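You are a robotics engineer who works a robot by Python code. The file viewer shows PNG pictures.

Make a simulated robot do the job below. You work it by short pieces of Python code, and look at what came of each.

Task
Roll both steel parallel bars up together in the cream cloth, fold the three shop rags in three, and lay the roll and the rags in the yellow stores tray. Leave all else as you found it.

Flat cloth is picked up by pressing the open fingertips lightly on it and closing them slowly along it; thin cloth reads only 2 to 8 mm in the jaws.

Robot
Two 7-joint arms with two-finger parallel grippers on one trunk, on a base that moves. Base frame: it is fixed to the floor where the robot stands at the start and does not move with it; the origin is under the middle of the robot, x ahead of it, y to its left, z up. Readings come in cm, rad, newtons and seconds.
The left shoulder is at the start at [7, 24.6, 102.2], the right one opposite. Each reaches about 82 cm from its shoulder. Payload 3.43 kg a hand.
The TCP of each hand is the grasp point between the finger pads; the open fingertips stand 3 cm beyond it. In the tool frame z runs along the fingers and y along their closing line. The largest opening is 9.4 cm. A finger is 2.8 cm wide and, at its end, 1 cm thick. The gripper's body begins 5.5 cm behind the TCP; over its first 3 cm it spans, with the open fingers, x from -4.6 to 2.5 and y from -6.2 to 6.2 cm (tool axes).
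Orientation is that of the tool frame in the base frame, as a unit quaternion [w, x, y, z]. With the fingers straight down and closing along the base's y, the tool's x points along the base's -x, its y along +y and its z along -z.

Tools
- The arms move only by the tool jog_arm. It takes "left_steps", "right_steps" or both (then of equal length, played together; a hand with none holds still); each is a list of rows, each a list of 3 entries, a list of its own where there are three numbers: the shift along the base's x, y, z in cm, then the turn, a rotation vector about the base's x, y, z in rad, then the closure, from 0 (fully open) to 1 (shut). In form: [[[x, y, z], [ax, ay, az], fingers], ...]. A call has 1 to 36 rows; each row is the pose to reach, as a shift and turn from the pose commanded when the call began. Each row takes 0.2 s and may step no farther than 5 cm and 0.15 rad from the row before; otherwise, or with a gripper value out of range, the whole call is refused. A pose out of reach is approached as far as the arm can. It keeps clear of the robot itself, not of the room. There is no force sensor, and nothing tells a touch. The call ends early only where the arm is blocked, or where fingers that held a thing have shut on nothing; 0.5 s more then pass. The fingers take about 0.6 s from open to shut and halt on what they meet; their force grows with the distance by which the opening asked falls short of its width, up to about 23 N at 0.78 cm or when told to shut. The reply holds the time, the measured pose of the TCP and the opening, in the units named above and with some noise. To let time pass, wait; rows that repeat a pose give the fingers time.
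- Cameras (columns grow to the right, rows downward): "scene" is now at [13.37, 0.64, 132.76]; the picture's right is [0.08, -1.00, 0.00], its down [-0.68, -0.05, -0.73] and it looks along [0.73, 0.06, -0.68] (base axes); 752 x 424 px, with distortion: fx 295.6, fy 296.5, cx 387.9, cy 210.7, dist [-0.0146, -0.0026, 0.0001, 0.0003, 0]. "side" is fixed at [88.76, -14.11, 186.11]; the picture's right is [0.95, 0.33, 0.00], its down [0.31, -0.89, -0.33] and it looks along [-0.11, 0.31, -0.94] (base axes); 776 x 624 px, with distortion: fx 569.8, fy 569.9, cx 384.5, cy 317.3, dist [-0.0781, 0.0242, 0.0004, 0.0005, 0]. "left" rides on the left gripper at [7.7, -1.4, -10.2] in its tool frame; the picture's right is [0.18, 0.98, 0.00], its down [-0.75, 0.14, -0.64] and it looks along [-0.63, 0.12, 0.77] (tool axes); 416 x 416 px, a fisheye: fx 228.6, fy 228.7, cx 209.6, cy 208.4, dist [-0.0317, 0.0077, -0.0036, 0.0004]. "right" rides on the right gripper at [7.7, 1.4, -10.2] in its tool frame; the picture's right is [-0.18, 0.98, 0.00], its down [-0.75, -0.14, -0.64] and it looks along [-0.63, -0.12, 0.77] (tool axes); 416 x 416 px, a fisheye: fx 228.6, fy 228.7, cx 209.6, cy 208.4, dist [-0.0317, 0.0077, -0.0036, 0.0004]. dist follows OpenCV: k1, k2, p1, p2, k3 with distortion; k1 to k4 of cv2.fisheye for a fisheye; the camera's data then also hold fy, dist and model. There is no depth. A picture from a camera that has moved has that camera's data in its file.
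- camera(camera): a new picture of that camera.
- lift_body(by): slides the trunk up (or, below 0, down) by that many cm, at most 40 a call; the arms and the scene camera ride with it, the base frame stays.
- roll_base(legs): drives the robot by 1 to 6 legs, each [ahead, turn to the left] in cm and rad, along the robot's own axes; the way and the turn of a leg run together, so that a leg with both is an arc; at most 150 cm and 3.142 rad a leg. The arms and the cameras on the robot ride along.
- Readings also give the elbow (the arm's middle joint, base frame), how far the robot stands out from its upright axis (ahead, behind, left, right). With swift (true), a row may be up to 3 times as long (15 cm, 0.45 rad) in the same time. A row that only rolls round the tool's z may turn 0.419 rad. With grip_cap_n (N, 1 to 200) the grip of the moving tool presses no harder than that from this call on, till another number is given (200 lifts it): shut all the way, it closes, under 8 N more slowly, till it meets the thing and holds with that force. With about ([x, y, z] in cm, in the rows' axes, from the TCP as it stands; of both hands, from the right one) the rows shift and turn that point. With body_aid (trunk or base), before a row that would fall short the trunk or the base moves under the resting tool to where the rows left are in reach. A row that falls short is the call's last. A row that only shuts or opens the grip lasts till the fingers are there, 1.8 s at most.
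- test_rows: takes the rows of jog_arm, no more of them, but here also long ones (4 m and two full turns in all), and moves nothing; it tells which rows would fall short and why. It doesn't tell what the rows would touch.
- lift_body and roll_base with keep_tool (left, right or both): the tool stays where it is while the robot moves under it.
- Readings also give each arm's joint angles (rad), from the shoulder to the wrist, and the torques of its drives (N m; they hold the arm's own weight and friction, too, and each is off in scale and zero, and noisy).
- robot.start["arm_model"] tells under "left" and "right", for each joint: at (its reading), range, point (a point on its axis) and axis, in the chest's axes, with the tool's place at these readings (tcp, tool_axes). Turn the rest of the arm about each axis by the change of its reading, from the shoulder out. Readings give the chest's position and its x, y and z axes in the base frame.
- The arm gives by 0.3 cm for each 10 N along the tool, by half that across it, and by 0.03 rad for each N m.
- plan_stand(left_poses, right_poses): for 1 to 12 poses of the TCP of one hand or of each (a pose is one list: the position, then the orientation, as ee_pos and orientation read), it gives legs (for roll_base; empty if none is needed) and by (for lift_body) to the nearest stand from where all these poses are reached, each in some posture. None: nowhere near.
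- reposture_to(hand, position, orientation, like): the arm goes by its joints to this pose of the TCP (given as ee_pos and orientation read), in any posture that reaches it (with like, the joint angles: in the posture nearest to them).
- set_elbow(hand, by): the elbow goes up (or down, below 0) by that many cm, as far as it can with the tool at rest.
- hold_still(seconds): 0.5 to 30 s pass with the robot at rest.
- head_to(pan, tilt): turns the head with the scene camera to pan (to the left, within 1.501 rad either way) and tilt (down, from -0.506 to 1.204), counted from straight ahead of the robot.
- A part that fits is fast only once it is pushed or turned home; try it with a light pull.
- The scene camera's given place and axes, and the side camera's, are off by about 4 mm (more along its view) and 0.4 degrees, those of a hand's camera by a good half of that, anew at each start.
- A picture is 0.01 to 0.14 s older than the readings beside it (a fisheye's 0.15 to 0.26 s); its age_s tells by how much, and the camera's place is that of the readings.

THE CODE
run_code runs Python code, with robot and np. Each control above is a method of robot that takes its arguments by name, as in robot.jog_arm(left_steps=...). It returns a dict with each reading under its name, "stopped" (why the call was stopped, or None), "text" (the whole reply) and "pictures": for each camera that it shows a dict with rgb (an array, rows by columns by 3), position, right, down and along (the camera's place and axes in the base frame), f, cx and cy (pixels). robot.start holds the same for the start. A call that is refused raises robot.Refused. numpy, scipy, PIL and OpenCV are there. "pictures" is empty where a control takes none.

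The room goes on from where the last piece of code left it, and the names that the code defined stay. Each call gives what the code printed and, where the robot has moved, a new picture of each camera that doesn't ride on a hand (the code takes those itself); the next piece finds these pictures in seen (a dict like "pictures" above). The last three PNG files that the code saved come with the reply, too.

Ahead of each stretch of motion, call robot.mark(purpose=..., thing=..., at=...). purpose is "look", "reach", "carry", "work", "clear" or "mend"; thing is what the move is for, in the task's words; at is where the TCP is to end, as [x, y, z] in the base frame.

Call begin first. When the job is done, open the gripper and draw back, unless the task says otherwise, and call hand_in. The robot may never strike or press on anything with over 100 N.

Request:
begin()

```text
The code runs in /workdir/runs/start0.
t: 0.0
left_ee_pos: [45.04, 31.98, 102.07]
left_orientation: [0.0, -0.001, 1.0, -0.001]
left_finger_gap: 9.4
left_joint angles: [2.066, 1.166, 1.531, 1.822, 0.909, 2.478, 2.883]
left_joint torques: [10.51, -4.5, 7.7, -2.16, -0.22, -0.1, -0.05]
left_elbow: [19.5, 50.1, 108.8]
right_ee_pos: [43.97, -14.53, 91.58]
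right_orientation: [-0.001, 0.0, 1.0, 0.0]
right_finger_gap: 9.4
right_joint angles: [2.346, 0.7, 0.962, 1.986, 1.621, 1.569, -2.567]
right_joint torques: [20.65, -1.23, 10.1, -2.22, 0.01, 0.07, -0.01]
right_elbow: [25.1, -41.4, 117.6]
trunk travel left (down, up): [-60.2, 23.8]
robot x, y, heading: [-0.1, -0.29, -0.003]
stands out: [50.0, 27.0, 57.0, 49.0]
chest position: [0.01, 0.01, 102.2]
chest axes: [[1.0, 0.0, -0.0001], [0.0, 1.0, -0.0001], [0.0001, 0.0001, 1.0]]
head pan, tilt: [0.075, 0.75]
at 0 s; pictures: scene, side
```

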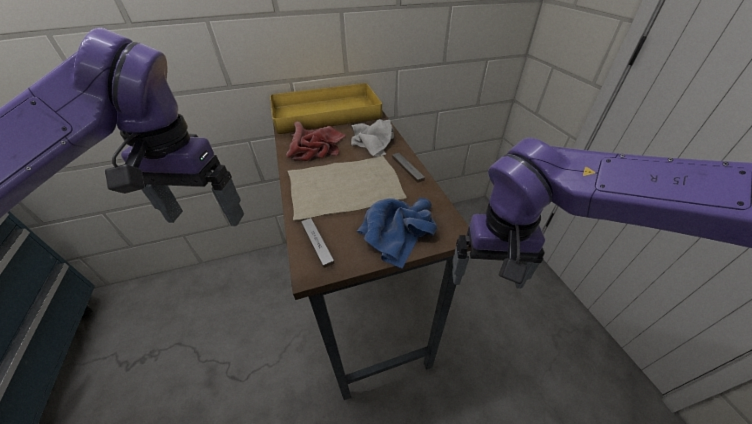

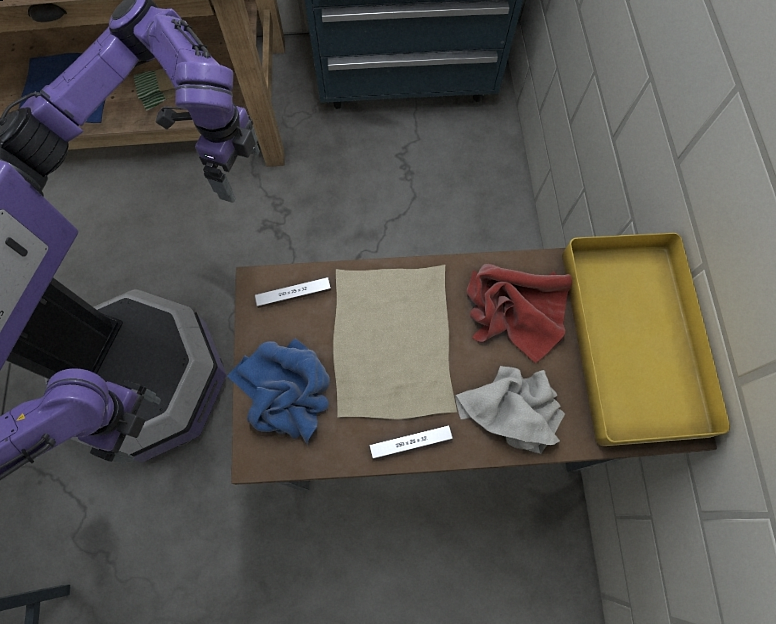

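```python
import numpy as np, cv2
from PIL import Image
print(robot.start.keys())
for k,v in robot.start['pictures'].items():
    print(k,{a:b for a,b in v.items() if a!='rgb'}, v['rgb'].shape)
print(robot.start['arm_model'])
def save(img,name,box=None,s=1):
    im=Image.fromarray(img)
    if box: im=im.crop(box)
    im=im.resize((int(im.width*s),int(im.height*s)),Image.BICUBIC)
    im.save(name)
P=robot.start['pictures']
save(P['side']['rgb'],'a.png',(210,220,750,500),3)
save(P['scene']['rgb'],'b.png',(240,70,500,320),4)
print(robot.start['text'])
```

```text
dict_keys(['stopped', 'text', 't', 'left_ee_pos', 'left_orientation', 'left_finger_gap', 'left_joint angles', 'left_joint torques', 'left_elbow', 'right_ee_pos', 'right_orientation', 'right_finger_gap', 'right_joint angles', 'right_joint torques', 'right_elbow', 'trunk travel left (down, up)', 'robot x, y, heading', 'stands out', 'chest position', 'chest axes', 'head pan, tilt', 'pictures', 'arm_model'])
scene {'position': array([ 13.37,   0.64, 132.76]), 'right': array([ 7.560e-02, -9.971e-01,  1.000e-04]), 'down': array([-0.6803, -0.0516, -0.7311]), 'along': array([ 0.729 ,  0.0552, -0.6823]), 'f': 295.6, 'cx': 387.9, 'cy': 210.7, 'fy': 296.5, 'dist': array([-0.0146, -0.0026,  0.0001,  0.0003,  0.    ]), 'model': 'radial', 'age_s': 0.036} (424, 752, 3)
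right {'position': array([ 36.37, -13.07, 101.8 ]), 'right': array([1.839e-01, 9.829e-01, 6.000e-04]), 'down': array([ 0.7542, -0.1414,  0.6414]), 'along': array([ 0.6304, -0.1174, -0.7673]), 'f': 228.6, 'cx': 209.6, 'cy': 208.4, 'fy': 228.7, 'dist': array([-0.0317,  0.0077, -0.0036,  0.0004]), 'model': 'fisheye', 'age_s': 0.184} (416, 416, 3)
left {'position': array([ 37.4 ,  30.52, 112.41]), 'right': array([-0.1863,  0.9825, -0.0013]), 'down': array([0.7531, 0.1436, 0.6421]), 'along': array([ 0.631 ,  0.1187, -0.7667]), 'f': 228.6, 'cx': 209.6, 'cy': 208.4, 'fy': 228.7, 'dist': array([-0.0317,  0.0077, -0.0036,  0.0004]), 'model': 'fisheye', 'age_s': 0.236} (416, 416, 3)
side {'position': array([ 88.76, -14.11, 186.11]), 'right': array([0.9452, 0.3265, 0.    ]), 'down': array([ 0.3084, -0.8929, -0.3281]), 'along': array([-0.1071,  0.3101, -0.9446]), 'f': 569.8, 'cx': 384.5, 'cy': 317.3, 'fy': 569.9, 'dist': array([-0.0781,  0.0242,  0.0004,  0.0005,  0.    ]), 'model': 'radial', 'age_s': 0.051} (624, 776, 3)
{'left': {'at': [2.06647, 1.16518, 1.52978, 1.82195, 0.90879, 2.47749, 2.88311], 'range': [[-1.15192, 2.96706], [-0.40143, 2.56563], [-2.56563, 2.56563], [0.03491, 2.51327], [-2.86234, 2.86234], [-2.86234, 2.86234], [-3.00197, 3.00197]], 'point': [[6.99, 17.7, 0.01], [6.99, 24.62, 0.01], [10.0, 32.6, 1.64], [19.49, 50.06, 6.64], [28.75, 45.87, 11.13], [45.0, 31.99, 18.89], [45.0, 31.98, 13.39]], 'axis': [[0.0, -1.0, -0.0001], [-0.4758, -0.0001, 0.8796], [-0.3471, -0.9188, -0.1878], [0.4423, 0.0162, -0.8967], [-0.7148, 0.6103, -0.3415], [-0.223, 0.8376, 0.4988], [-0.0003, 0.0016, 1.0]], 'slides': [False, False, False, False, False, False, False], 'tcp': [45.01, 31.96, -0.11], 'tool_axes': [[-1.0, -0.0017, -0.0003], [-0.0017, 1.0, -0.0015], [0.0003, -0.0016, -1.0]]},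 'right': {'at': [2.34625, 0.70023, 0.96133, 1.98584, 1.62054, 1.56957, -2.56703], 'range': [[-1.15192, 2.96706], [-0.40143, 2.56563], [-2.56563, 2.56563], [0.03491, 2.51327], [-2.86234, 2.86234], [-2.86234, 2.86234], [-3.00197, 3.00197]], 'point': [[6.99, -17.71, 0.01], [6.99, -24.64, 0.01], [11.73, -30.23, 4.66], [25.1, -41.43, 15.39], [32.78, -33.51, 14.11], [43.97, -14.55, 8.4], [43.96, -14.55, 2.9]], 'axis': [[0.0, -1.0, -0.0001], [0.7002, 0.0001, -0.714], [0.546, -0.6444, 0.5354], [-0.3108, 0.4377, 0.8437], [0.4918, 0.8336, -0.2513], [-0.4708, 0.7272, -0.4996], [-0.0008, 0.0003, -1.0]], 'slides': [False, False, False, False, False, False, False], 'tcp': [43.95, -14.54, -10.6], 'tool_axes': [[-1.0, 0.0004, 0.0008], [0.0004, 1.0, 0.0003], [-0.0008, 0.0003, -1.0]]}}
t: 0.0
left_ee_pos: [45.04, 31.98, 102.07]
left_orientation: [0.0, -0.001, 1.0, -0.001]
left_finger_gap: 9.4
left_joint angles: [2.066, 1.166, 1.531, 1.822, 0.909, 2.478, 2.883]
left_joint torques: [10.51, -4.5, 7.7, -2.16, -0.22, -0.1, -0.05]
left_elbow: [19.5, 50.1, 108.8]
right_ee_pos: [43.97, -14.53, 91.58]
right_orientation: [-0.001, 0.0, 1.0, 0.0]
right_finger_gap: 9.4
right_joint angles: [2.346, 0.7, 0.962, 1.986, 1.621, 1.569, -2.567]
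right_joint torques: [20.65, -1.23, 10.1, -2.22, 0.01, 0.07, -0.01]
right_elbow: [25.1, -41.4, 117.6]
trunk travel left (down, up): [-60.2, 23.8]
robot x, y, heading: [-0.1, -0.29, -0.003]
stands out: [50.0, 27.0, 57.0, 49.0]
chest position: [0.01, 0.01, 102.2]
chest axes: [[1.0, 0.0, -0.0001], [0.0, 1.0, -0.0001], [0.0001, 0.0001, 1.0]]
head pan, tilt: [0.075, 0.75]
at 0 s; pictures: a.png, b.png
```

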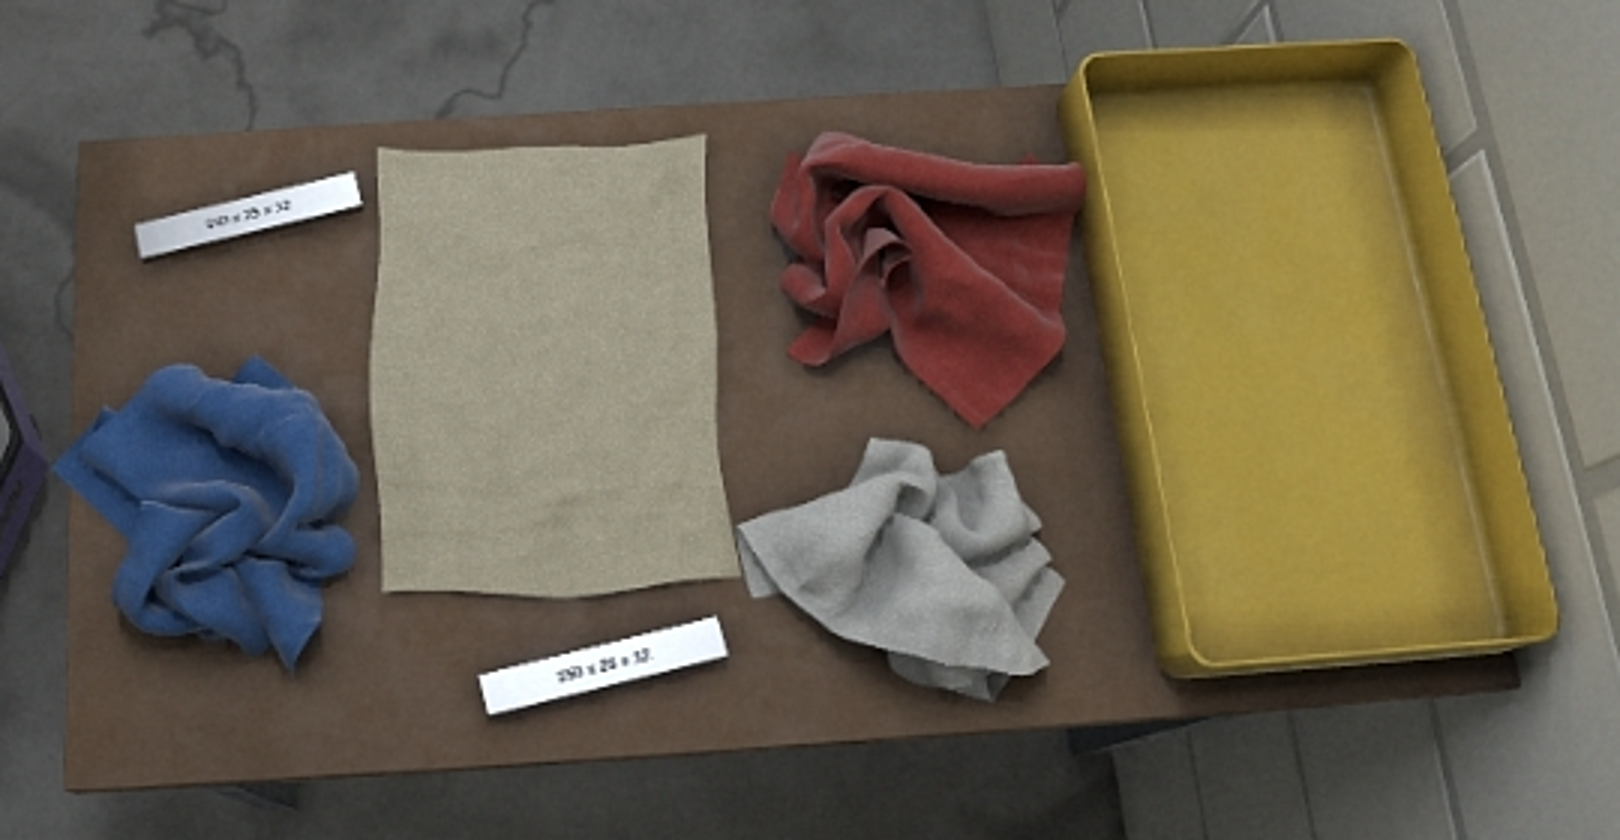

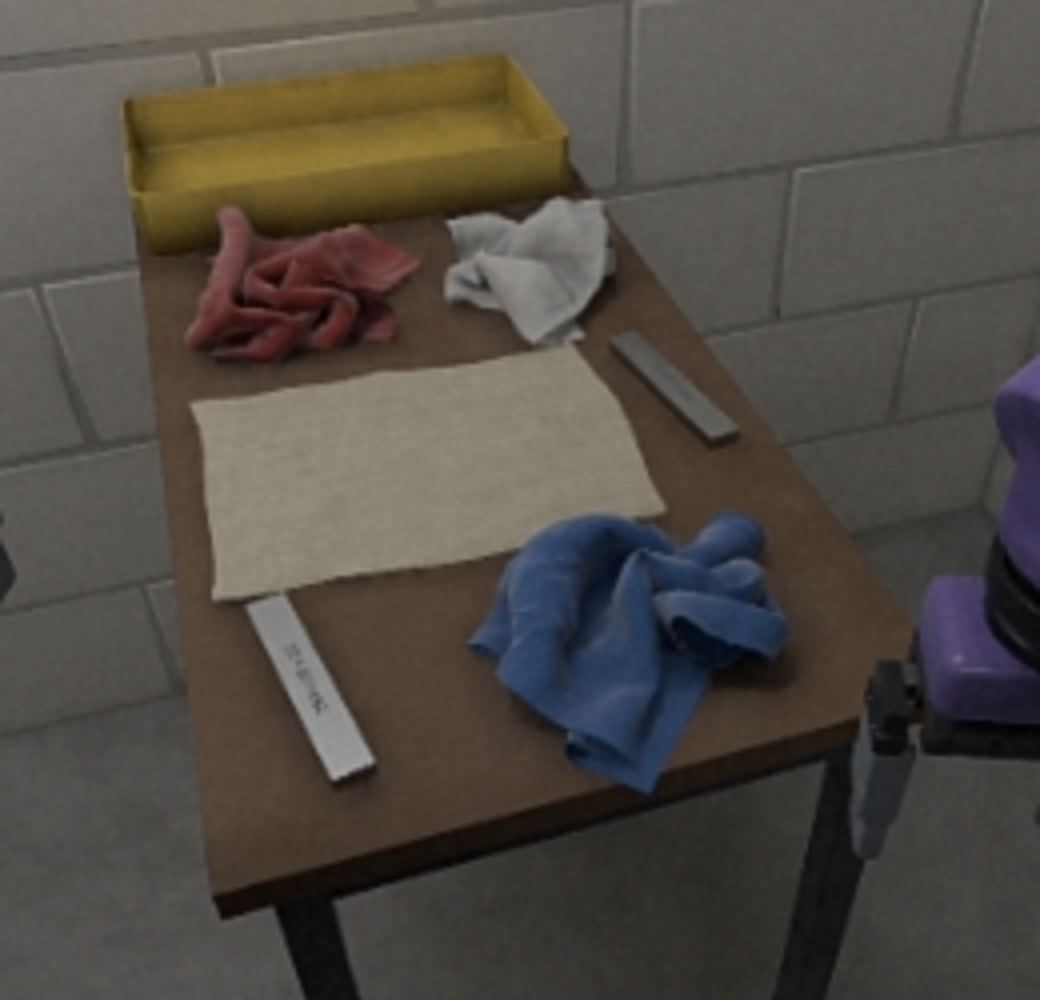

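```python
def Kof(c): return np.array([[c['f'],0,c['cx']],[0,c['fy'],c['cy']],[0,0,1.]])
def Rof(c): return np.array([c['right'],c['down'],c['along']])
def ray(c,uv):
    p=np.array(uv,float).reshape(-1,1,2)
    if c['model']=='fisheye': n=cv2.fisheye.undistortPoints(p,Kof(c),np.array(c['dist']))
    else: n=cv2.undistortPointsIter(p,Kof(c),np.array(c['dist']),None,None,(cv2.TERM_CRITERIA_COUNT,50,0))
    n=n.reshape(-1,2); d=np.c_[n,np.ones(len(n))]@Rof(c)
    d/=np.linalg.norm(d,axis=1)[:,None]
    return d if np.ndim(uv)>1 else d[0]
def proj(c,X):
    X=np.array(X,float); sh=X.shape
    Y=(X.reshape(-1,3)-c['position'])@Rof(c).T
    if c['model']=='fisheye':
        r=np.hypot(Y[:,0],Y[:,1])+1e-12; th=np.arctan2(r,Y[:,2]); k=c['dist']
        td=th*(1+k[0]*th**2+k[1]*th**4+k[2]*th**6+k[3]*th**8)
        u=np.c_[c['f']*td*Y[:,0]/r+c['cx'],c['fy']*td*Y[:,1]/r+c['cy']]
    else:
        x=Y[:,0]/Y[:,2];y=Y[:,1]/Y[:,2];r2=x*x+y*y;k1,k2,p1,p2,k3=c['dist']
        s=1+k1*r2+k2*r2**2+k3*r2**3
        u=np.c_[c['f']*(x*s+2*p1*x*y+p2*(r2+2*x*x))+c['cx'],c['fy']*(y*s+p1*(r2+2*y*y)+2*p2*x*y)+c['cy']]
    return u.reshape(sh[:-1]+(2,))
def onz(c,uv,z):
    d=ray(c,uv); t=(z-c['position'][2])/d[...,2]
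    return c['position']+d*np.array(t)[...,None]
def tri(*obs):
    A=np.zeros((3,3));b=np.zeros(3);L=[]
    for c,uv in obs:
        d=ray(c,uv);M=np.eye(3)-np.outer(d,d);A+=M;b+=M@c['position'];L.append((M,c['position']))
    X=np.linalg.solve(A,b)
    return X,[round(float(np.linalg.norm(M@(X-p))),2) for M,p in L]
np.set_printoptions(precision=2,suppress=True,linewidth=160)
sa=lambda x,y:(210+(x+.5)/3-.5,220+(y+.5)/3-.5)
sb=lambda x,y:(240+(x+.5)/4-.5,70+(y+.5)/4-.5)
pairs={'table NL':((79,142),(216,897)),'cloth NL':((378,148),(213,600)),'cloth FL':((706,135),(191,405)),'cloth NR':((383,591),(666,512)),'cloth FR':((739,576),(574,345)),
'bar1 a':((135,225),(333,778)),'bar1 b':((142,259),(376,763)),'bar1 c':((354,172),(247,605)),'bar1 d':((362,206),(286,594)),
'bar2 a':((479,676),(711,440)),'bar2 b':((489,714),(739,430)),'bar2 c':((717,617),(611,339)),'bar2 d':((728,655),(636,331)),
'tray NL':((1083,58),(133,193)),'tray FL':((1407,42),(124,101)),'tray NR':((1200,665),(568,136)),'tray FR':((1556,635),(506,54)),
'red tip':((981,427),(421,262)),'blue tip':((53,468),(651,793))}
for k,(a,b) in pairs.items():
    print(k,*tri((P['side'],sa(*a)),(P['scene'],sb(*b))))
save(P['left']['rgb'],'a.png',None,2);save(P['right']['rgb'],'b.png',None,2)
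```

```text
table NL [44.12 21.74 79.47] [0.44, 0.44]
cloth NL [63.95 27.75 80.52] [0.61, 0.61]
cloth FL [84.59 36.07 80.24] [0.62, 0.62]
cloth NR [74.9  -0.19 80.28] [0.52, 0.52]
cloth FR [95.48  7.94 80.03] [0.49, 0.49]
bar1 a [50.79 17.   80.96] [0.5, 0.5]
bar1 b [52.13 14.99 80.73] [0.49, 0.49]
bar1 c [63.19 25.32 81.04] [0.54, 0.54]
bar1 d [64.54 23.27 80.83] [0.54, 0.54]
bar2 a [82.31 -3.2  80.98] [0.53, 0.53]
bar2 b [83.64 -5.19 81.02] [0.48, 0.48]
bar2 c [94.88  4.87 81.13] [0.51, 0.51]
bar2 d [96.2   2.91 81.14] [0.53, 0.53]
tray NL [106.65  46.97  86.24] [0.8, 0.8]
tray FL [127.38  55.79  85.81] [0.74, 0.74]
tray NR [122.33  10.63  85.85] [0.68, 0.68]
tray FR [142.57  19.18  85.97] [0.7, 0.7]
red tip [107.41  22.43  80.26] [0.79, 0.79]
blue tip [52.05  0.08 79.72] [0.34, 0.34]
at 0 s; pictures: a.png, b.png
```

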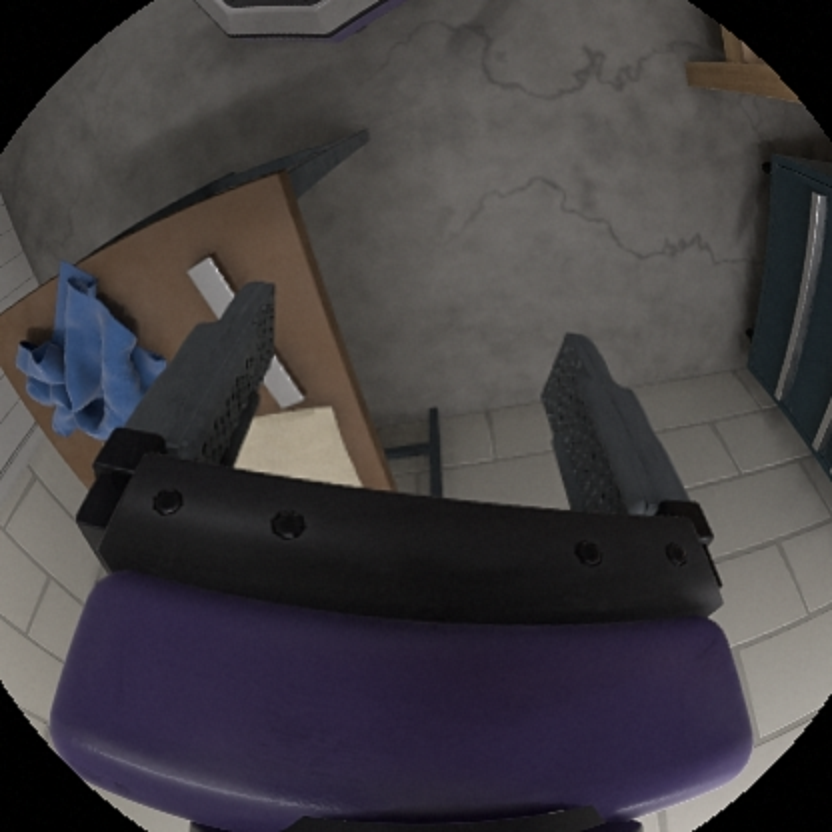

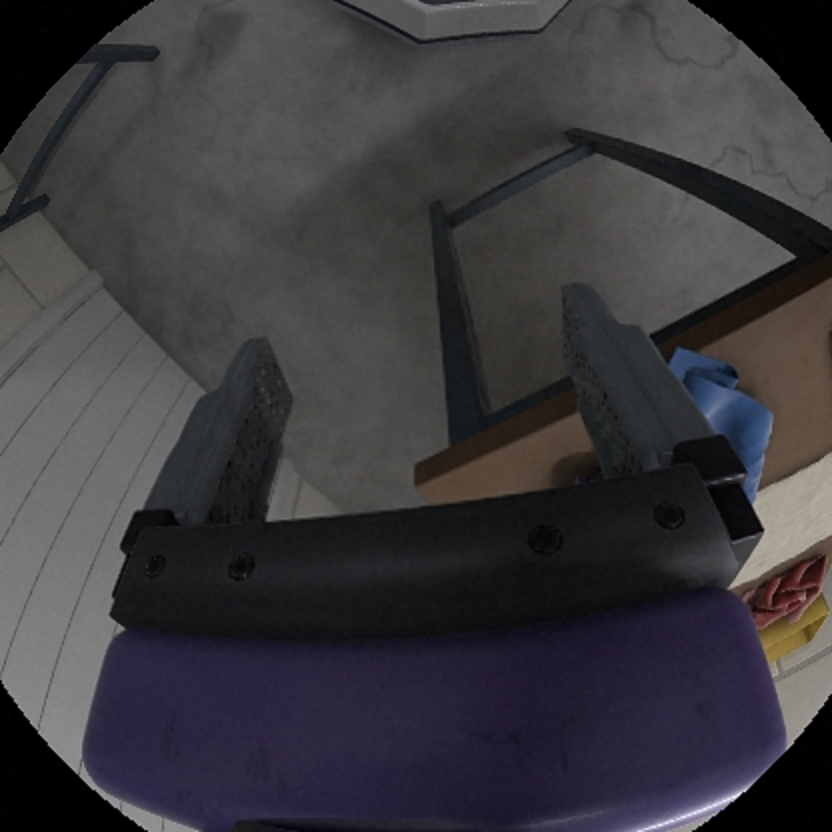

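```python
S=P['side']; ZT=79.8
cs=[onz(S,sa(*p),ZT) for p in [(79,142),(65,790),(1519,688),(1060,85)]]
print(np.array(cs))
a1=np.arctan2(*(cs[2]-cs[1])[1::-1]); a2=np.arctan2(*(cs[3]-cs[0])[1::-1]); print(a1,a2)
TH=(a1+a2)/2; O=(cs[0]+cs[1])/2; O[2]=0
U=np.array([np.cos(TH),np.sin(TH),0]);V=np.array([-np.sin(TH),np.cos(TH),0]);Z=np.array([0,0,1.])
RT=np.array([U,V,Z]).T
def W(p): return O+np.array(p,float)@RT.T
def T(p): return (np.array(p,float)-O)@RT
print(T(cs))
def ortho(c,name,u0=-8,u1=98,v0=-27,v1=27,z=None,s=14,grid=5,gain=1.0,pts=None):
    z=ZT if z is None else z
    uu,vv=np.meshgrid(u0+(np.arange(int((u1-u0)*s))+.5)/s,v1-(np.arange(int((v1-v0)*s))+.5)/s)
    m=proj(c,W(np.stack([uu,vv,np.full_like(uu,z)],-1))).astype(np.float32)
    im=cv2.remap(c['rgb'],m[...,0],m[...,1],cv2.INTER_CUBIC)
    im=np.clip(im.astype(float)*gain,0,255).astype(np.uint8)
    if grid:
        for u in np.arange(np.ceil(u0/grid)*grid,u1,grid):
            cv2.putText(im,'%g'%u,(int((u-u0)*s)-8,12),0,.45,(255,255,0),1)
            for v in np.arange(np.ceil(v0/grid)*grid,v1,grid):
                cv2.drawMarker(im,(int((u-u0)*s),int((v1-v)*s)),(0,255,255),cv2.MARKER_CROSS,5,1)
        for v in np.arange(np.ceil(v0/grid)*grid,v1,grid): cv2.putText(im,'%g'%v,(0,int((v1-v)*s)+4),0,.45,(255,255,0),1)
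    if pts is not None:
        for p in pts: cv2.circle(im,(int((p[0]-u0)*s),int((v1-p[1])*s)),4,(255,0,255),1)
    if name: Image.fromarray(im).save(name)
    return im
ortho(S,'a.png')
print('robot',T([0,0,0]),-TH)
for n,p in {'cab wheel1':(338,106),'cab wheel2':(478,100),'bench leg':(275,166),'wall foot':(540,235),'wall foot2':(515,130),'wall foot3':(600,600),'stand':(68,592)}.items(): print(n,T(onz(S,p,0)))
C=P['scene']
for n,p in {'leg L':(346,398),'leg R':(429,368),'wall':(100,287),'wall':(280,247),'corner?':(497,200),'door wall':(560,280),'door wall2':(670,410),'cab':(93,290),'cab2':(40,420)}.items(): print(n,T(onz(C,p,0)))
for k in ['tray NL','tray FL','tray NR','tray FR']:
    a,b=pairs[k]; print(k,T(tri((S,sa(*a)),(C,sb(*b)))[0]))
```

```text
[[ 44.35  21.17  79.8 ]
 [ 60.82 -18.34  79.8 ]
 [144.    16.39  79.8 ]
 [106.82  47.34  79.8 ]]
0.3955374815045473 0.39679703821568946
[[  0.03  21.4   79.8 ]
 [ -0.03 -21.4   79.8 ]
 [ 90.11 -21.46  79.8 ]
 [ 67.76  21.45  79.8 ]]
robot [-49.06  18.99   0.  ] -0.39616725986011836
cab wheel1 [ 18.53 127.19   0.  ]
cab wheel2 [ 75.15 126.74   0.  ]
bench leg [ -6.63 100.38   0.  ]
wall foot [90.44 64.5   0.  ]
wall foot2 [ 88.01 111.27   0.  ]
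wall foot3 [ 90.66 -58.05   0.  ]
stand [-70.88 -46.38   0.  ]
leg L [ 1.37 19.26  0.  ]
leg R [  1.28 -16.34   0.  ]
wall [88.99 39.06  0.  ]
corner? [  85.14 -104.82    0.  ]
door wall [ 19.04 -99.91   0.  ]
door wall2 [-43.32 -98.73   0.  ]
cab [ 89.68 134.06   0.  ]
cab2 [ 29.22 133.37   0.  ]
tray NL [67.45 21.17 86.24]
tray FL [89.98 21.3  85.81]
tray NR [ 67.9  -18.41  85.85]
tray FR [ 89.87 -18.33  85.97]
at 0 s; pictures: a.png
```

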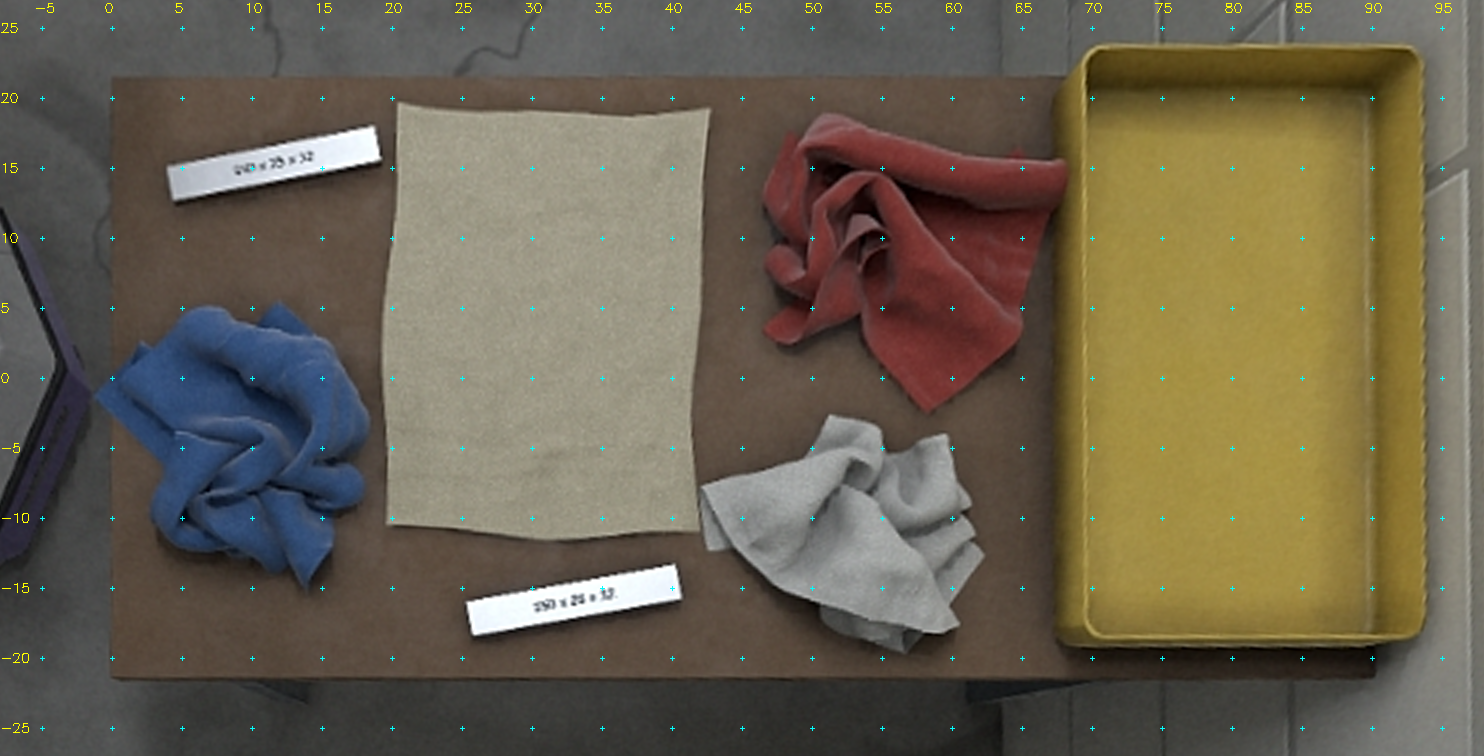

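```python
robot.mark(purpose="look",thing="way to the table's long side",at=[45,32,102])
r=robot.head_to(pan=1.15,tilt=0.5)
print(r['text'])
c=robot.camera(camera='scene')['pictures']['scene']; C2=c
save(c['rgb'],'a.png',None,2)
```

```text
t: 1.7
left_ee_pos: [45.04, 31.98, 102.07]
left_orientation: [0.0, -0.001, 1.0, -0.001]
left_finger_gap: 9.4
left_joint angles: [2.066, 1.166, 1.531, 1.822, 0.909, 2.478, 2.883]
left_joint torques: [10.26, -4.03, 7.27, -2.17, -0.25, -0.09, 0.04]
left_elbow: [19.5, 50.1, 108.8]
right_ee_pos: [43.97, -14.53, 91.58]
right_orientation: [-0.001, 0.0, 1.0, 0.0]
right_finger_gap: 9.4
right_joint angles: [2.346, 0.7, 0.962, 1.986, 1.621, 1.569, -2.567]
right_joint torques: [20.32, -1.26, 9.96, -2.23, -0.02, 0.07, 0.03]
right_elbow: [25.1, -41.4, 117.6]
trunk travel left (down, up): [-60.2, 23.8]
robot x, y, heading: [-0.1, -0.29, -0.003]
stands out: [50.0, 27.0, 57.0, 49.0]
chest position: [0.01, 0.01, 102.2]
chest axes: [[1.0, 0.0, -0.0001], [0.0, 1.0, -0.0001], [0.0001, 0.0001, 1.0]]
head pan, tilt: [1.15, 0.501]
at 2 s; pictures: scene, side, a.png
```

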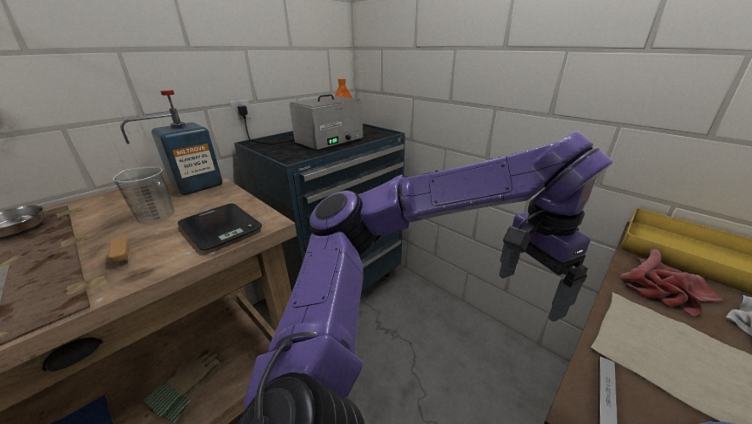

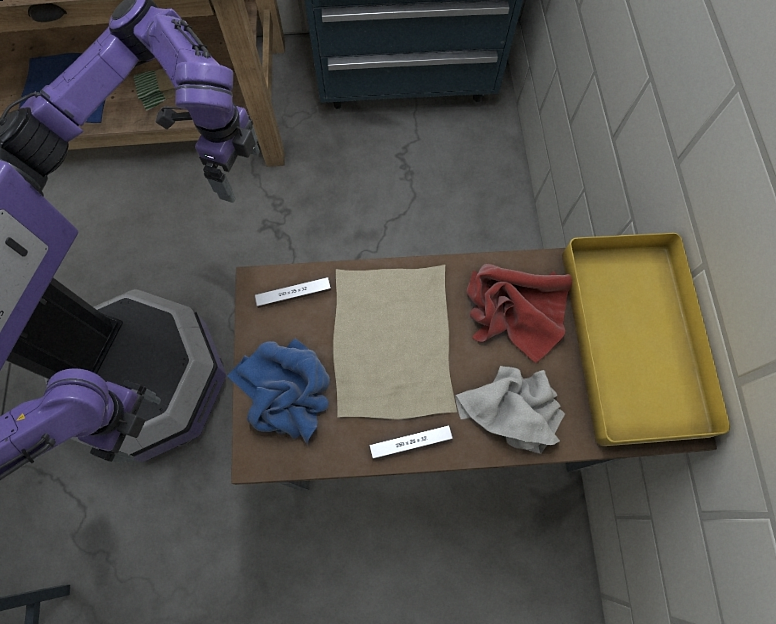

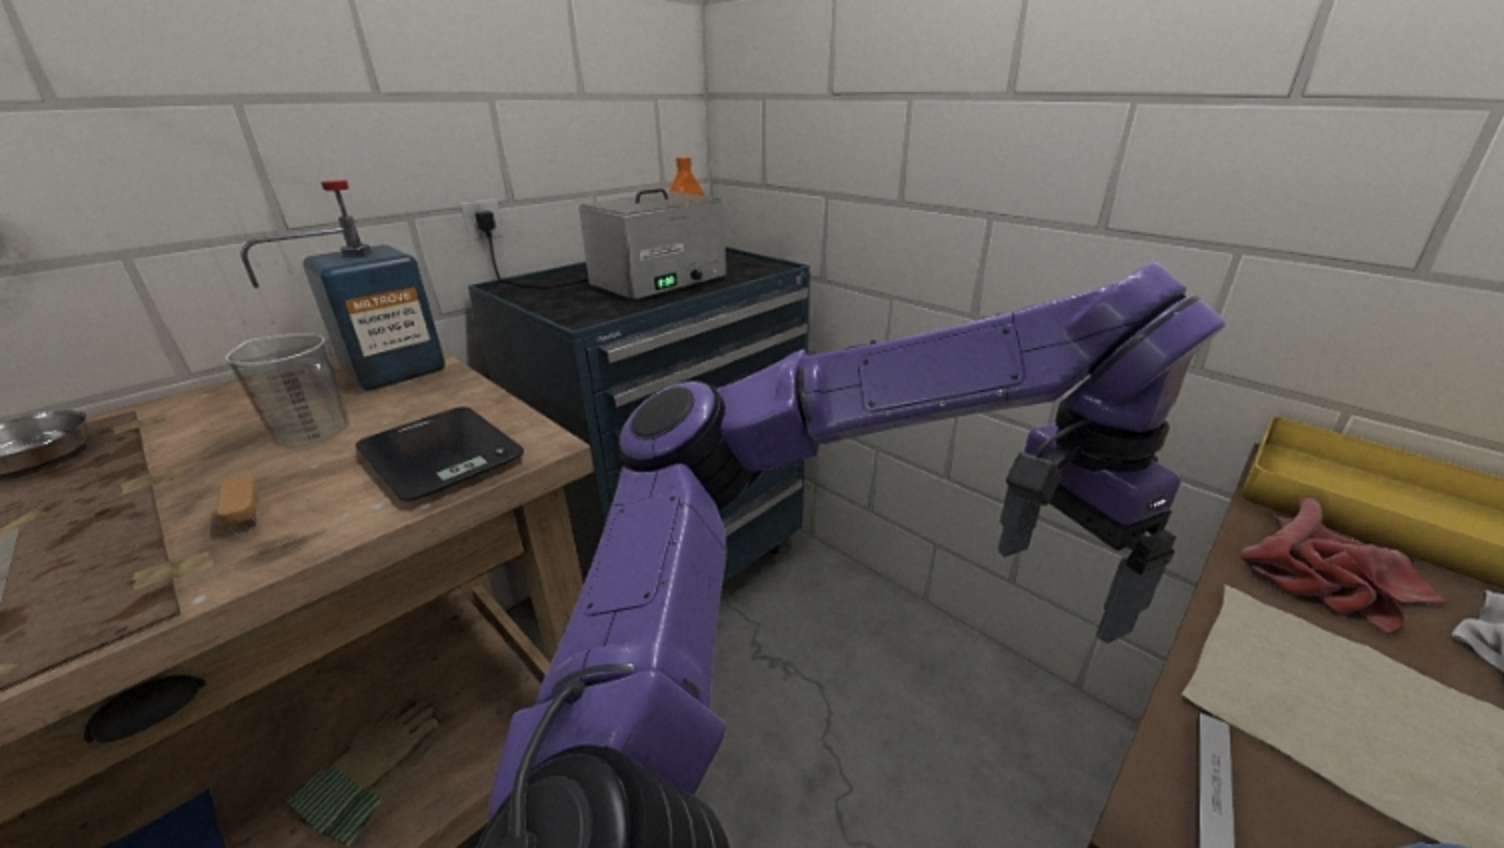

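```python
h=lambda x,y:((x+.5)/2-.5,(y+.5)/2-.5)
for z in (80,85,90,95):
    print(z,[ (n,T(onz(C2,h(*p),z))[:2]) for n,p in {'bench corner':(591,446),'bench front':(0,708),'bench back':(450,358),'jug':(310,440),'can':(400,380)}.items()])
for z in (90,95,100):
    print(z,[ (n,T(onz(C2,h(*p),z))[:2]) for n,p in {'cab L':(573,332),'cab R':(808,265)}.items()])
print(T(tri((C2,h(545,560)),(S,(232,30)))[0]))
from scipy.spatial.transform import Rotation as Rot
AM=robot.start['arm_model']
def fk(hand,q):
    m=AM[hand]; pts=np.array(m['point']+[m['tcp']],float); ax=np.array(m['axis'],float); Rt=np.array(m['tool_axes'],float).T
    ax=ax/np.linalg.norm(ax,axis=1)[:,None]
    for i in range(7):
        R=Rot.from_rotvec(ax[i]*(q[i]-m['at'][i])).as_matrix()
        pts[i+1:]=(pts[i+1:]-pts[i])@R.T+pts[i]; ax[i+1:]=ax[i+1:]@R.T; Rt=R@Rt
    return pts,Rt,ax
print(fk('left',r['left_joint angles'])[0])
print(fk('left',[0]*7)[0]); print(fk('right',[0]*7)[0])
# base outline from the side camera
for p in [(95,305),(135,290),(192,308),(222,362),(208,420),(150,457)]: print(T(onz(S,p,22)), onz(S,p,22))
```

```text
80 [('bench corner', array([  5.97, 110.41])), ('bench front', array([-66.25, 108.98])), ('bench back', array([  4.69, 172.08])), ('jug', array([-28.83, 150.47])), ('can', array([ -8.11, 167.11]))]
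85 [('bench corner', array([  2.  , 102.49])), ('bench front', array([-63.65, 101.19])), ('bench back', array([  0.83, 158.55])), ('jug', array([-29.64, 138.91])), ('can', array([-10.8 , 154.04]))]
90 [('bench corner', array([-1.98, 94.57])), ('bench front', array([-61.06,  93.4 ])), ('bench back', array([ -3.03, 145.02])), ('jug', array([-30.45, 127.35])), ('can', array([-13.49, 140.96]))]
95 [('bench corner', array([-5.95, 86.66])), ('bench front', array([-58.46,  85.61])), ('bench back', array([ -6.89, 131.5 ])), ('jug', array([-31.26, 115.79])), ('can', array([-16.19, 127.89]))]
90 [('cab L', array([ 21.47, 140.43])), ('cab R', array([101.9 , 141.27]))]
95 [('cab L', array([ 14.89, 127.42])), ('cab R', array([ 86.38, 128.16]))]
100 [('cab L', array([  8.3, 114.4])), ('cab R', array([ 70.85, 115.05]))]
[ -8.11 105.12  63.92]
[[ 6.99 17.7   0.01]
 [ 6.99 24.62  0.01]
 [10.   32.6   1.64]
 [19.47 50.07  6.63]
 [28.73 45.89 11.13]
 [44.98 32.02 18.91]
 [44.98 32.01 13.41]
 [45.   31.97 -0.09]]
[[  6.99  17.7    0.01]
 [  6.99  24.62   0.01]
 [  6.99  24.62  -8.67]
 [  4.03  24.62 -28.95]
 [  6.99  24.63 -39.66]
 [  6.99  24.63 -62.39]
 [  7.    24.63 -67.89]
 [  7.01  24.64 -81.39]]
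[[  6.99 -17.71   0.01]
 [  6.99 -24.64   0.01]
 [  6.99 -24.63  -8.67]
 [  4.03 -24.63 -28.93]
 [  7.01 -24.63 -39.63]
 [  7.01 -24.62 -62.38]
 [  7.02 -24.62 -67.88]
 [  7.02 -24.61 -81.38]]
[-59.33  38.46  22.  ] [-16.99  14.    22.  ]
[-46.85  42.69  22.  ] [-7.11 22.72 22.  ]
[-28.27  35.44  22.  ] [12.83 23.2  22.  ]
[-18.37  17.58  22.  ] [28.86 10.55 22.  ]
[-22.03   0.44  22.  ] [32.09 -6.68 22.  ]
[-38.53  -9.27  22.  ] [ 20.62 -22.    22.  ]
at 2 s; pictures: none, as the robot has not moved
```

```python
import time
from scipy.spatial.transform import Slerp
def q2R(q): return Rot.from_quat([q[1],q[2],q[3],q[0]]).as_matrix()
def R2q(R): x,y,z,w=Rot.from_matrix(R).as_quat(); return [w,x,y,z]
def Rz(a): return Rot.from_rotvec([0,0,a]).as_matrix()
RD=np.diag([1.,-1,-1])
def ori(yaw,tv=0,tu=0,lean=None):
    # table frame. yaw: direction (deg) of tool x (camera side). tv: fingers lean to +v (deg), tu: fingers lean to +u
    R=Rz(np.radians(yaw))@RD
    return Rot.from_rotvec(np.radians([tv,-tu,0])).as_matrix()@R
CMD={}; LAST=[r]
def meas(hand,r=None):
    r=r or LAST[0]; return T(r[hand+'_ee_pos']), RT.T@q2R(r[hand+'_orientation'])
def sync(r,hands=('left','right')):
    LAST[0]=r
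    for hd in hands:
        p,R=meas(hd,r); g=CMD[hd][2] if hd in CMD else 0.
        CMD[hd]=[p,R,g]
sync(r)
def yawof(R): return np.degrees(np.arctan2(R[1,0],R[0,0]))
def gap(g): return float(np.clip(1-g/9.4,0,1))
def body(hand,r=None):
    r=r or LAST[0]; pts,_,_=fk(hand,r[hand+'_joint angles']); return T(pts@np.array(r['chest axes'])+np.array(r['chest position']))
def show(r=None):
    r=r or LAST[0]
    print('t',r['t'],'stopped:',r['stopped'])
    for hd in ('left','right'):
        p,R=meas(hd,r)
        print(' ',hd,'tcp',p,'err',p-CMD[hd][0],'yaw %.0f'%yawof(R),'z',R[:,2],'gap',r[hd+'_finger_gap'],'elbow',T(r[hd+'_elbow']),'q',np.array(r[hd+'_joint angles']))
def rows_of(hand,poses):
    p0,R0,_=CMD[hand]
    return [[[float(x) for x in RT@(np.array(p)-p0)],[float(x) for x in RT@Rot.from_matrix(R@R0.T).as_rotvec()],float(g)] for p,R,g in poses]
def play(L=None,R=None,test=False,quiet=False,**kw):
    n=len(L if L is not None else R); out=None
    if test:
        k=list(range(n)) if n<=36 else list(np.unique(np.linspace(0,n-1,36).round().astype(int)))
        a={}
        if L is not None: a['left_steps']=rows_of('left',[L[i] for i in k])
        if R is not None: a['right_steps']=rows_of('right',[R[i] for i in k])
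        t=robot.test_rows(**a); print('test:',n,'rows;',t['text'][:700]); return t
    for i in range(0,n,36):
        a={}
        if L is not None: a['left_steps']=rows_of('left',L[i:i+36])
        if R is not None: a['right_steps']=rows_of('right',R[i:i+36])
        out=robot.jog_arm(**a,**kw); LAST[0]=out
        if L is not None: CMD['left']=list(L[i:i+36][-1]); CMD['left'][0]=np.array(CMD['left'][0],float)
        if R is not None: CMD['right']=list(R[i:i+36][-1]); CMD['right'][0]=np.array(CMD['right'][0],float)
        if out['stopped']:
            print('STOP',out['text'][:900]); sync(out); break
    if not quiet: show(out)
    return out
def seg(a,b,n):
    sl=Slerp([0,1],Rot.from_matrix([a[1],b[1]]))
    return [(np.array(a[0])+(np.array(b[0])-np.array(a[0]))*t,sl(t).as_matrix(),a[2]+(b[2]-a[2])*t) for t in np.arange(1,n+1)/n]
def need(a,b,step=4.0,rot=0.14):
    return max(1,int(np.ceil(np.linalg.norm(np.array(b[0])-np.array(a[0]))/step)),int(np.ceil(Rot.from_matrix(b[1]@a[1].T).magnitude()/rot)))
def path(L=None,R=None,step=4.0,n=None,start=None):
    # waypoints (p,R,g); None entries keep the last value; both hands share the timing
    m=len(L if L is not None else R); steps=step if np.ndim(step) else [step]*m
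    cur=dict(start or CMD); out={'left':[],'right':[]}; Wp={'left':L,'right':R}
    for i in range(m):
        nx={}
        for hd in Wp:
            if Wp[hd] is None: continue
            w=Wp[hd][i] or (None,None,None)
            nx[hd]=[np.array(w[0],float) if w[0] is not None else cur[hd][0],w[1] if w[1] is not None else cur[hd][1],w[2] if w[2] is not None else cur[hd][2]]
        k=max(need(cur[hd],nx[hd],steps[i]) for hd in nx)
        if n and n[i]: k=max(k,n[i])
        for hd in nx: out[hd]+=seg(cur[hd],nx[hd],k); cur[hd]=nx[hd]
    return (out['left'] if L is not None else None),(out['right'] if R is not None else None)
def go(L=None,R=None,step=4.0,n=None,**kw): return play(*path(L,R,step,n),**kw)
def mark(p,thing,at): robot.mark(purpose=p,thing=thing,at=[round(float(x),1) for x in W(at)])
hd0=-np.degrees(TH)
B=lambda x,y,z:T([x,y,z])
WL=[(B(42,25,100),ori(hd0+135),0.2),(B(40,17,98),ori(hd0+95),gap(6))]
WR=[(B(42,-15,95),ori(hd0+45),0.2),(B(36,-17.5,96),ori(hd0-80),gap(6))]
Ls,Rs=path(None,WR)[1],None
Rs=Ls; Ls=seg(CMD['left'],WL[-1],len(Rs))
play(Ls,Rs,test=True)
```

```text
test: 33 rows; right hand would fall short: row 23, 24, 25, 26, 27, 28, 29, 30, 31, 32, 33 (row 23: joint 7 at its end (1 is at the shoulder); short by 0.2 cm and 2.688 rad; another posture of the arm reaches the last pose; with body_aid the robot looks for a place from which the rows are in reach)
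at 2 s; pictures: scene, side
```

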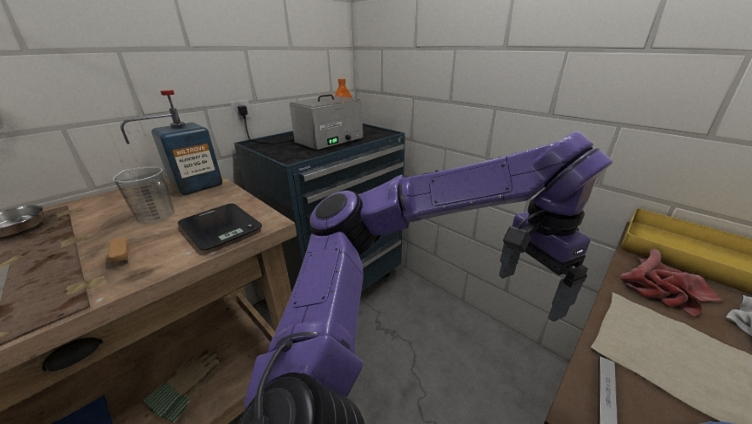

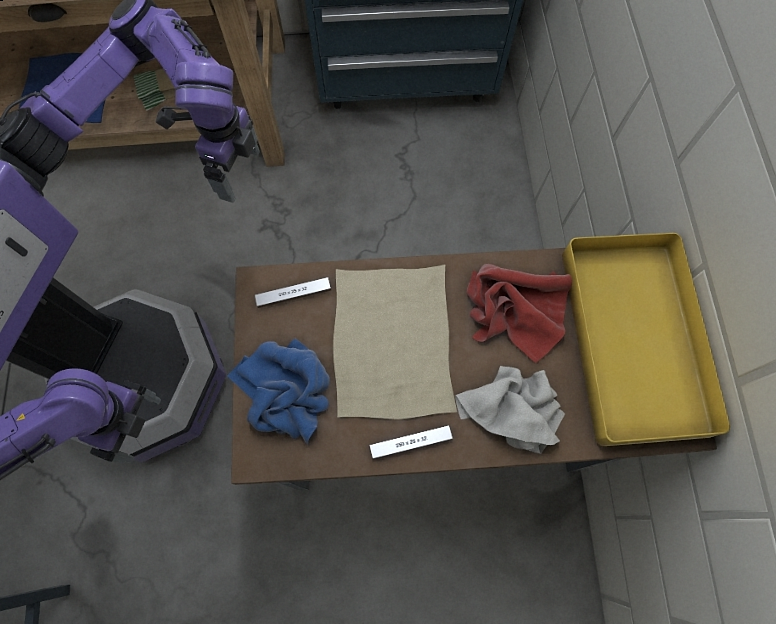

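```python
def rows_of(hand,poses):
    p0,R0,_=CMD[hand]; out=[]; prev=np.zeros(3)
    for p,R,g in poses:
        rv=Rot.from_matrix(R@R0.T).as_rotvec(); a=np.linalg.norm(rv)
        if a>1e-6:
            alt=rv*(a-2*np.pi)/a
            if np.linalg.norm(alt-prev)<np.linalg.norm(rv-prev): rv=alt
        prev=rv
        out.append([[float(x) for x in RT@(np.array(p)-p0)],[float(x) for x in RT@rv],float(np.clip(g,0,1))])
    return out
play(Ls,Rs,test=True)
def simlegs(s,legs,n=8):
    x,y,a=s; out=[]
    for d,t in legs:
        for i in range(n):
            x+=d/n*np.cos(a+t/n/2); y+=d/n*np.sin(a+t/n/2); a+=t/n; out.append((x,y,a))
    return np.array(out)
def basepose(r=None):
    r=r or LAST[0]; p=T(r['chest position']); ax=np.array(r['chest axes'][0])@RT
    return p[0],p[1],np.arctan2(ax[1],ax[0])
from scipy.optimize import fsolve
s0=basepose(); print(s0)
def mk(x): return [[0,np.radians(58)-s0[2]],[x[0],0],[np.radians(58)*42,-np.radians(58)],[x[1],0],[np.pi/2*10,-np.pi/2]]
x=fsolve(lambda x: simlegs(s0,mk(x))[-1][:2]-np.array([28,48]),[20,10]); legs=mk(x); print(legs)
tr=simlegs(s0,legs,4)
for x_,y_,a_ in tr:
    R2=Rz(a_)[:2,:2]
    print('%.0f %.0f %.0f'%(x_,y_,np.degrees(a_)),'leg clr %.0f bench clr %.0f'%(np.hypot(x_-1.4,y_-19.3),np.hypot(max(0,x_+2),95-y_)),'Lhand',R2@[40,17]+[x_,y_],'Lelb',R2@[20,48]+[x_,y_])
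```

```text
test: 33 rows; every row is in reach
(np.float64(-49.04678313649741), np.float64(18.99441991206427), np.float64(-0.39616725986011836))
[[0, np.float64(1.4084582260168297)], [np.float64(22.71698188780212), 0], [np.float64(42.51622057858187), np.float64(-1.0122909661567112)], [np.float64(19.350741433689645), 0], [15.707963267948966, -1.5707963267948966]]
-49 19 -3 leg clr 50 bench clr 76 Lhand [-8.34 34.22] Lelb [-26.95  66.07]
-49 19 18 leg clr 50 bench clr 76 Lhand [-16.08  47.32] Lelb [-44.54  70.8 ]
-49 19 38 leg clr 50 bench clr 76 Lhand [-27.88  56.95] Lelb [-62.69  69.17]
-49 19 58 leg clr 50 bench clr 76 Lhand [-42.27  61.92] Lelb [-79.15  61.39]
-46 24 58 leg clr 48 bench clr 71 Lhand [-39.26  66.74] Lelb [-76.15  66.21]
-43 29 58 leg clr 45 bench clr 66 Lhand [-36.25  71.56] Lelb [-73.14  71.02]
-40 33 58 leg clr 44 bench clr 62 Lhand [-33.24  76.37] Lelb [-70.13  75.84]
-37 38 58 leg clr 43 bench clr 57 Lhand [-30.23  81.19] Lelb [-67.12  80.66]
-30 46 44 leg clr 42 bench clr 49 Lhand [-12.97  86.36] Lelb [-48.82  95.08]
-22 53 29 leg clr 41 bench clr 42 Lhand [ 5.03 87.04] Lelb [-27.49 104.45]
-12 57 15 leg clr 40 bench clr 38 Lhand [22.63 83.19] Lelb [ -4.49 108.19]
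-1 58 0 leg clr 39 bench clr 37 Lhand [38.7  75.06] Lelb [ 18.7  106.06]
4 58 0 leg clr 39 bench clr 37 Lhand [43.54 75.06] Lelb [ 23.54 106.06]
8 58 0 leg clr 39 bench clr 38 Lhand [48.38 75.06] Lelb [ 28.38 106.06]
13 58 0 leg clr 41 bench clr 40 Lhand [53.22 75.06] Lelb [ 33.22 106.06]
18 58 0 leg clr 42 bench clr 42 Lhand [58.06 75.06] Lelb [ 38.06 106.06]
22 57 -22 leg clr 43 bench clr 45 Lhand [65.37 57.69] Lelb [58.75 93.98]
25 55 -45 leg clr 43 bench clr 48 Lhand [65.48 38.84] Lelb [73.26 74.91]
27 52 -68 leg clr 42 bench clr 52 Lhand [58.37 21.39] Lelb [79.35 51.73]
28 48 -90 leg clr 39 bench clr 56 Lhand [45.12  7.99] Lelb [76.12 27.99]
at 2 s; pictures: scene, side
```

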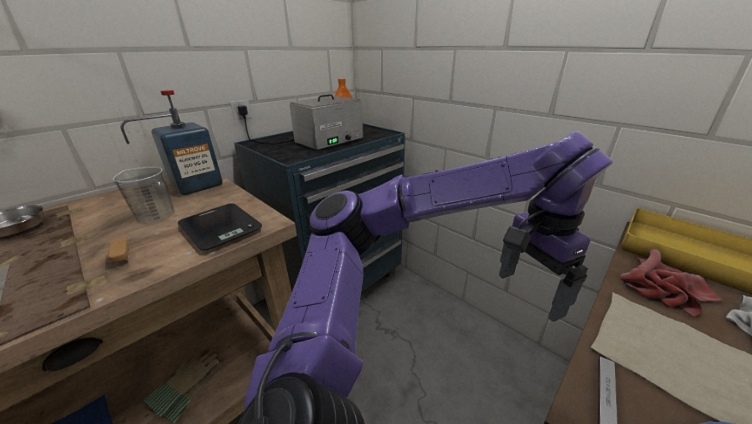

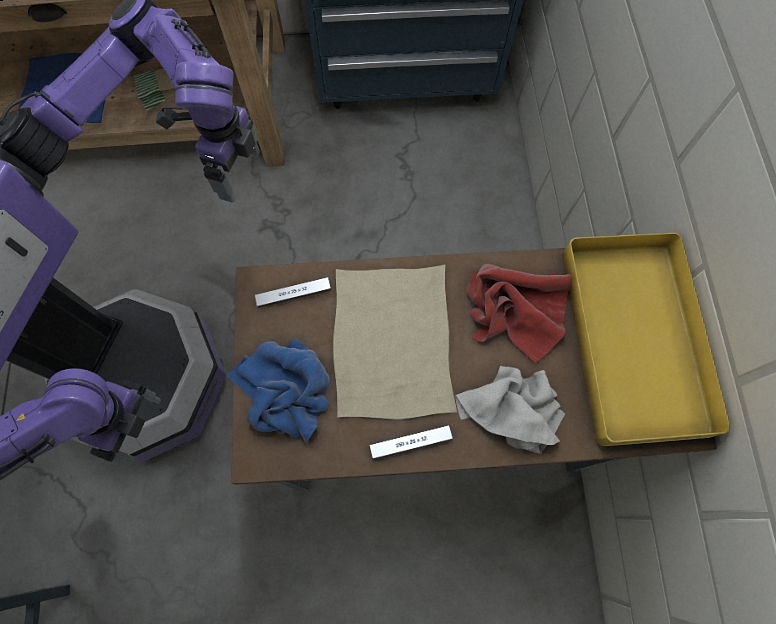

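```python
mark('reach','steel parallel bars',[45,7,98])
play(Ls,Rs)
r=robot.roll_base(legs=[[float(a),float(b)] for a,b in legs[:3]]); sync(r); print(r['stopped'],basepose(),r['stands out'])
```

```text
t 9.1 stopped: None
  left tcp [-5.6  19.21 97.99] err [-0.   -0.03 -0.01] yaw 72 z [-0. -0. -1.] gap 5.99 elbow [ -8.26  52.   110.2 ] q [1.99 0.94 1.57 2.08 1.2  2.16 2.08]
  right tcp [-22.64 -11.09  96.02] err [-0.04 -0.04  0.02] yaw -103 z [ 0.  0. -1.] gap 5.88 elbow [-50.25 -29.72 119.6 ] q [2.68 0.87 0.85 2.25 1.72 1.65 1.96]
None (np.float64(-0.32774797895504293), np.float64(57.38818129745279), np.float64(-0.01144557280941106)) [46.0, 27.0, 52.0, 53.0]
at 17 s; pictures: scene, side
```

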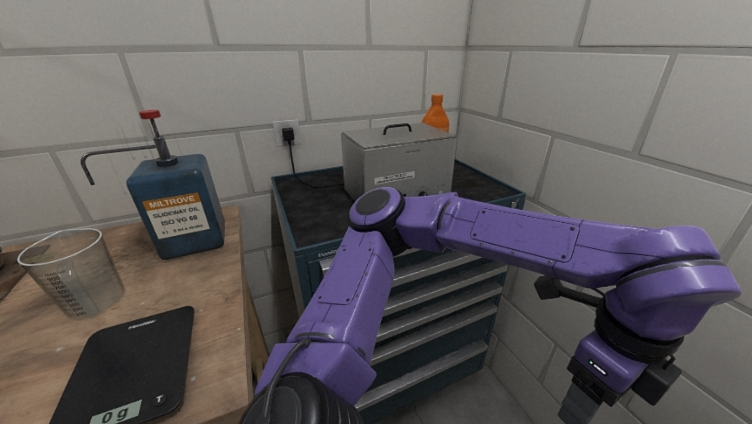

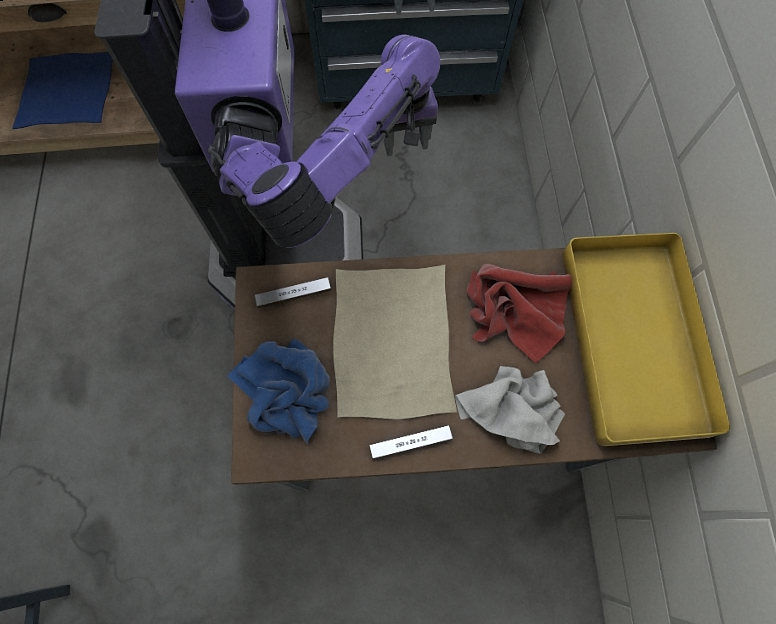

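```python
s0=basepose()
mk=lambda x:[[x[0],0],[x[1],-np.pi/2-s0[2]]]
x=fsolve(lambda x: simlegs(s0,mk(x))[-1][:2]-np.array([29,45.5]),[15,15]); legs=mk(x); print(legs)
mark('reach','steel parallel bars',[46,5.5,98])
r=robot.roll_base(legs=[[float(a),float(b)] for a,b in legs]); sync(r); print(r['stopped'],basepose(),r['stands out'])
r=robot.head_to(pan=0.1,tilt=1.15); sync(r); show()
```

```text
[[np.float64(17.77717530396702), 0], [np.float64(18.192931507990963), np.float64(-1.5593507539854854)]]
None (np.float64(28.945861985566378), np.float64(45.45788542328973), np.float64(-1.5878499145769907)) [46.0, 27.0, 52.0, 53.0]
t 24.3 stopped: None
  left tcp [45.25  5.19 98.03] err [0. 0. 0.] yaw 4 z [-0.  0. -1.] gap 5.99 elbow [ 74.68  19.91 110.2 ] q [1.99 0.94 1.57 2.08 1.2  2.16 2.08]
  right tcp [10.78  9.69 95.95] err [0. 0. 0.] yaw -171 z [ 0.  0. -1.] gap 5.88 elbow [-16.71  28.44 119.6 ] q [2.68 0.87 0.85 2.25 1.72 1.65 1.96]
at 24 s; pictures: scene, side
```

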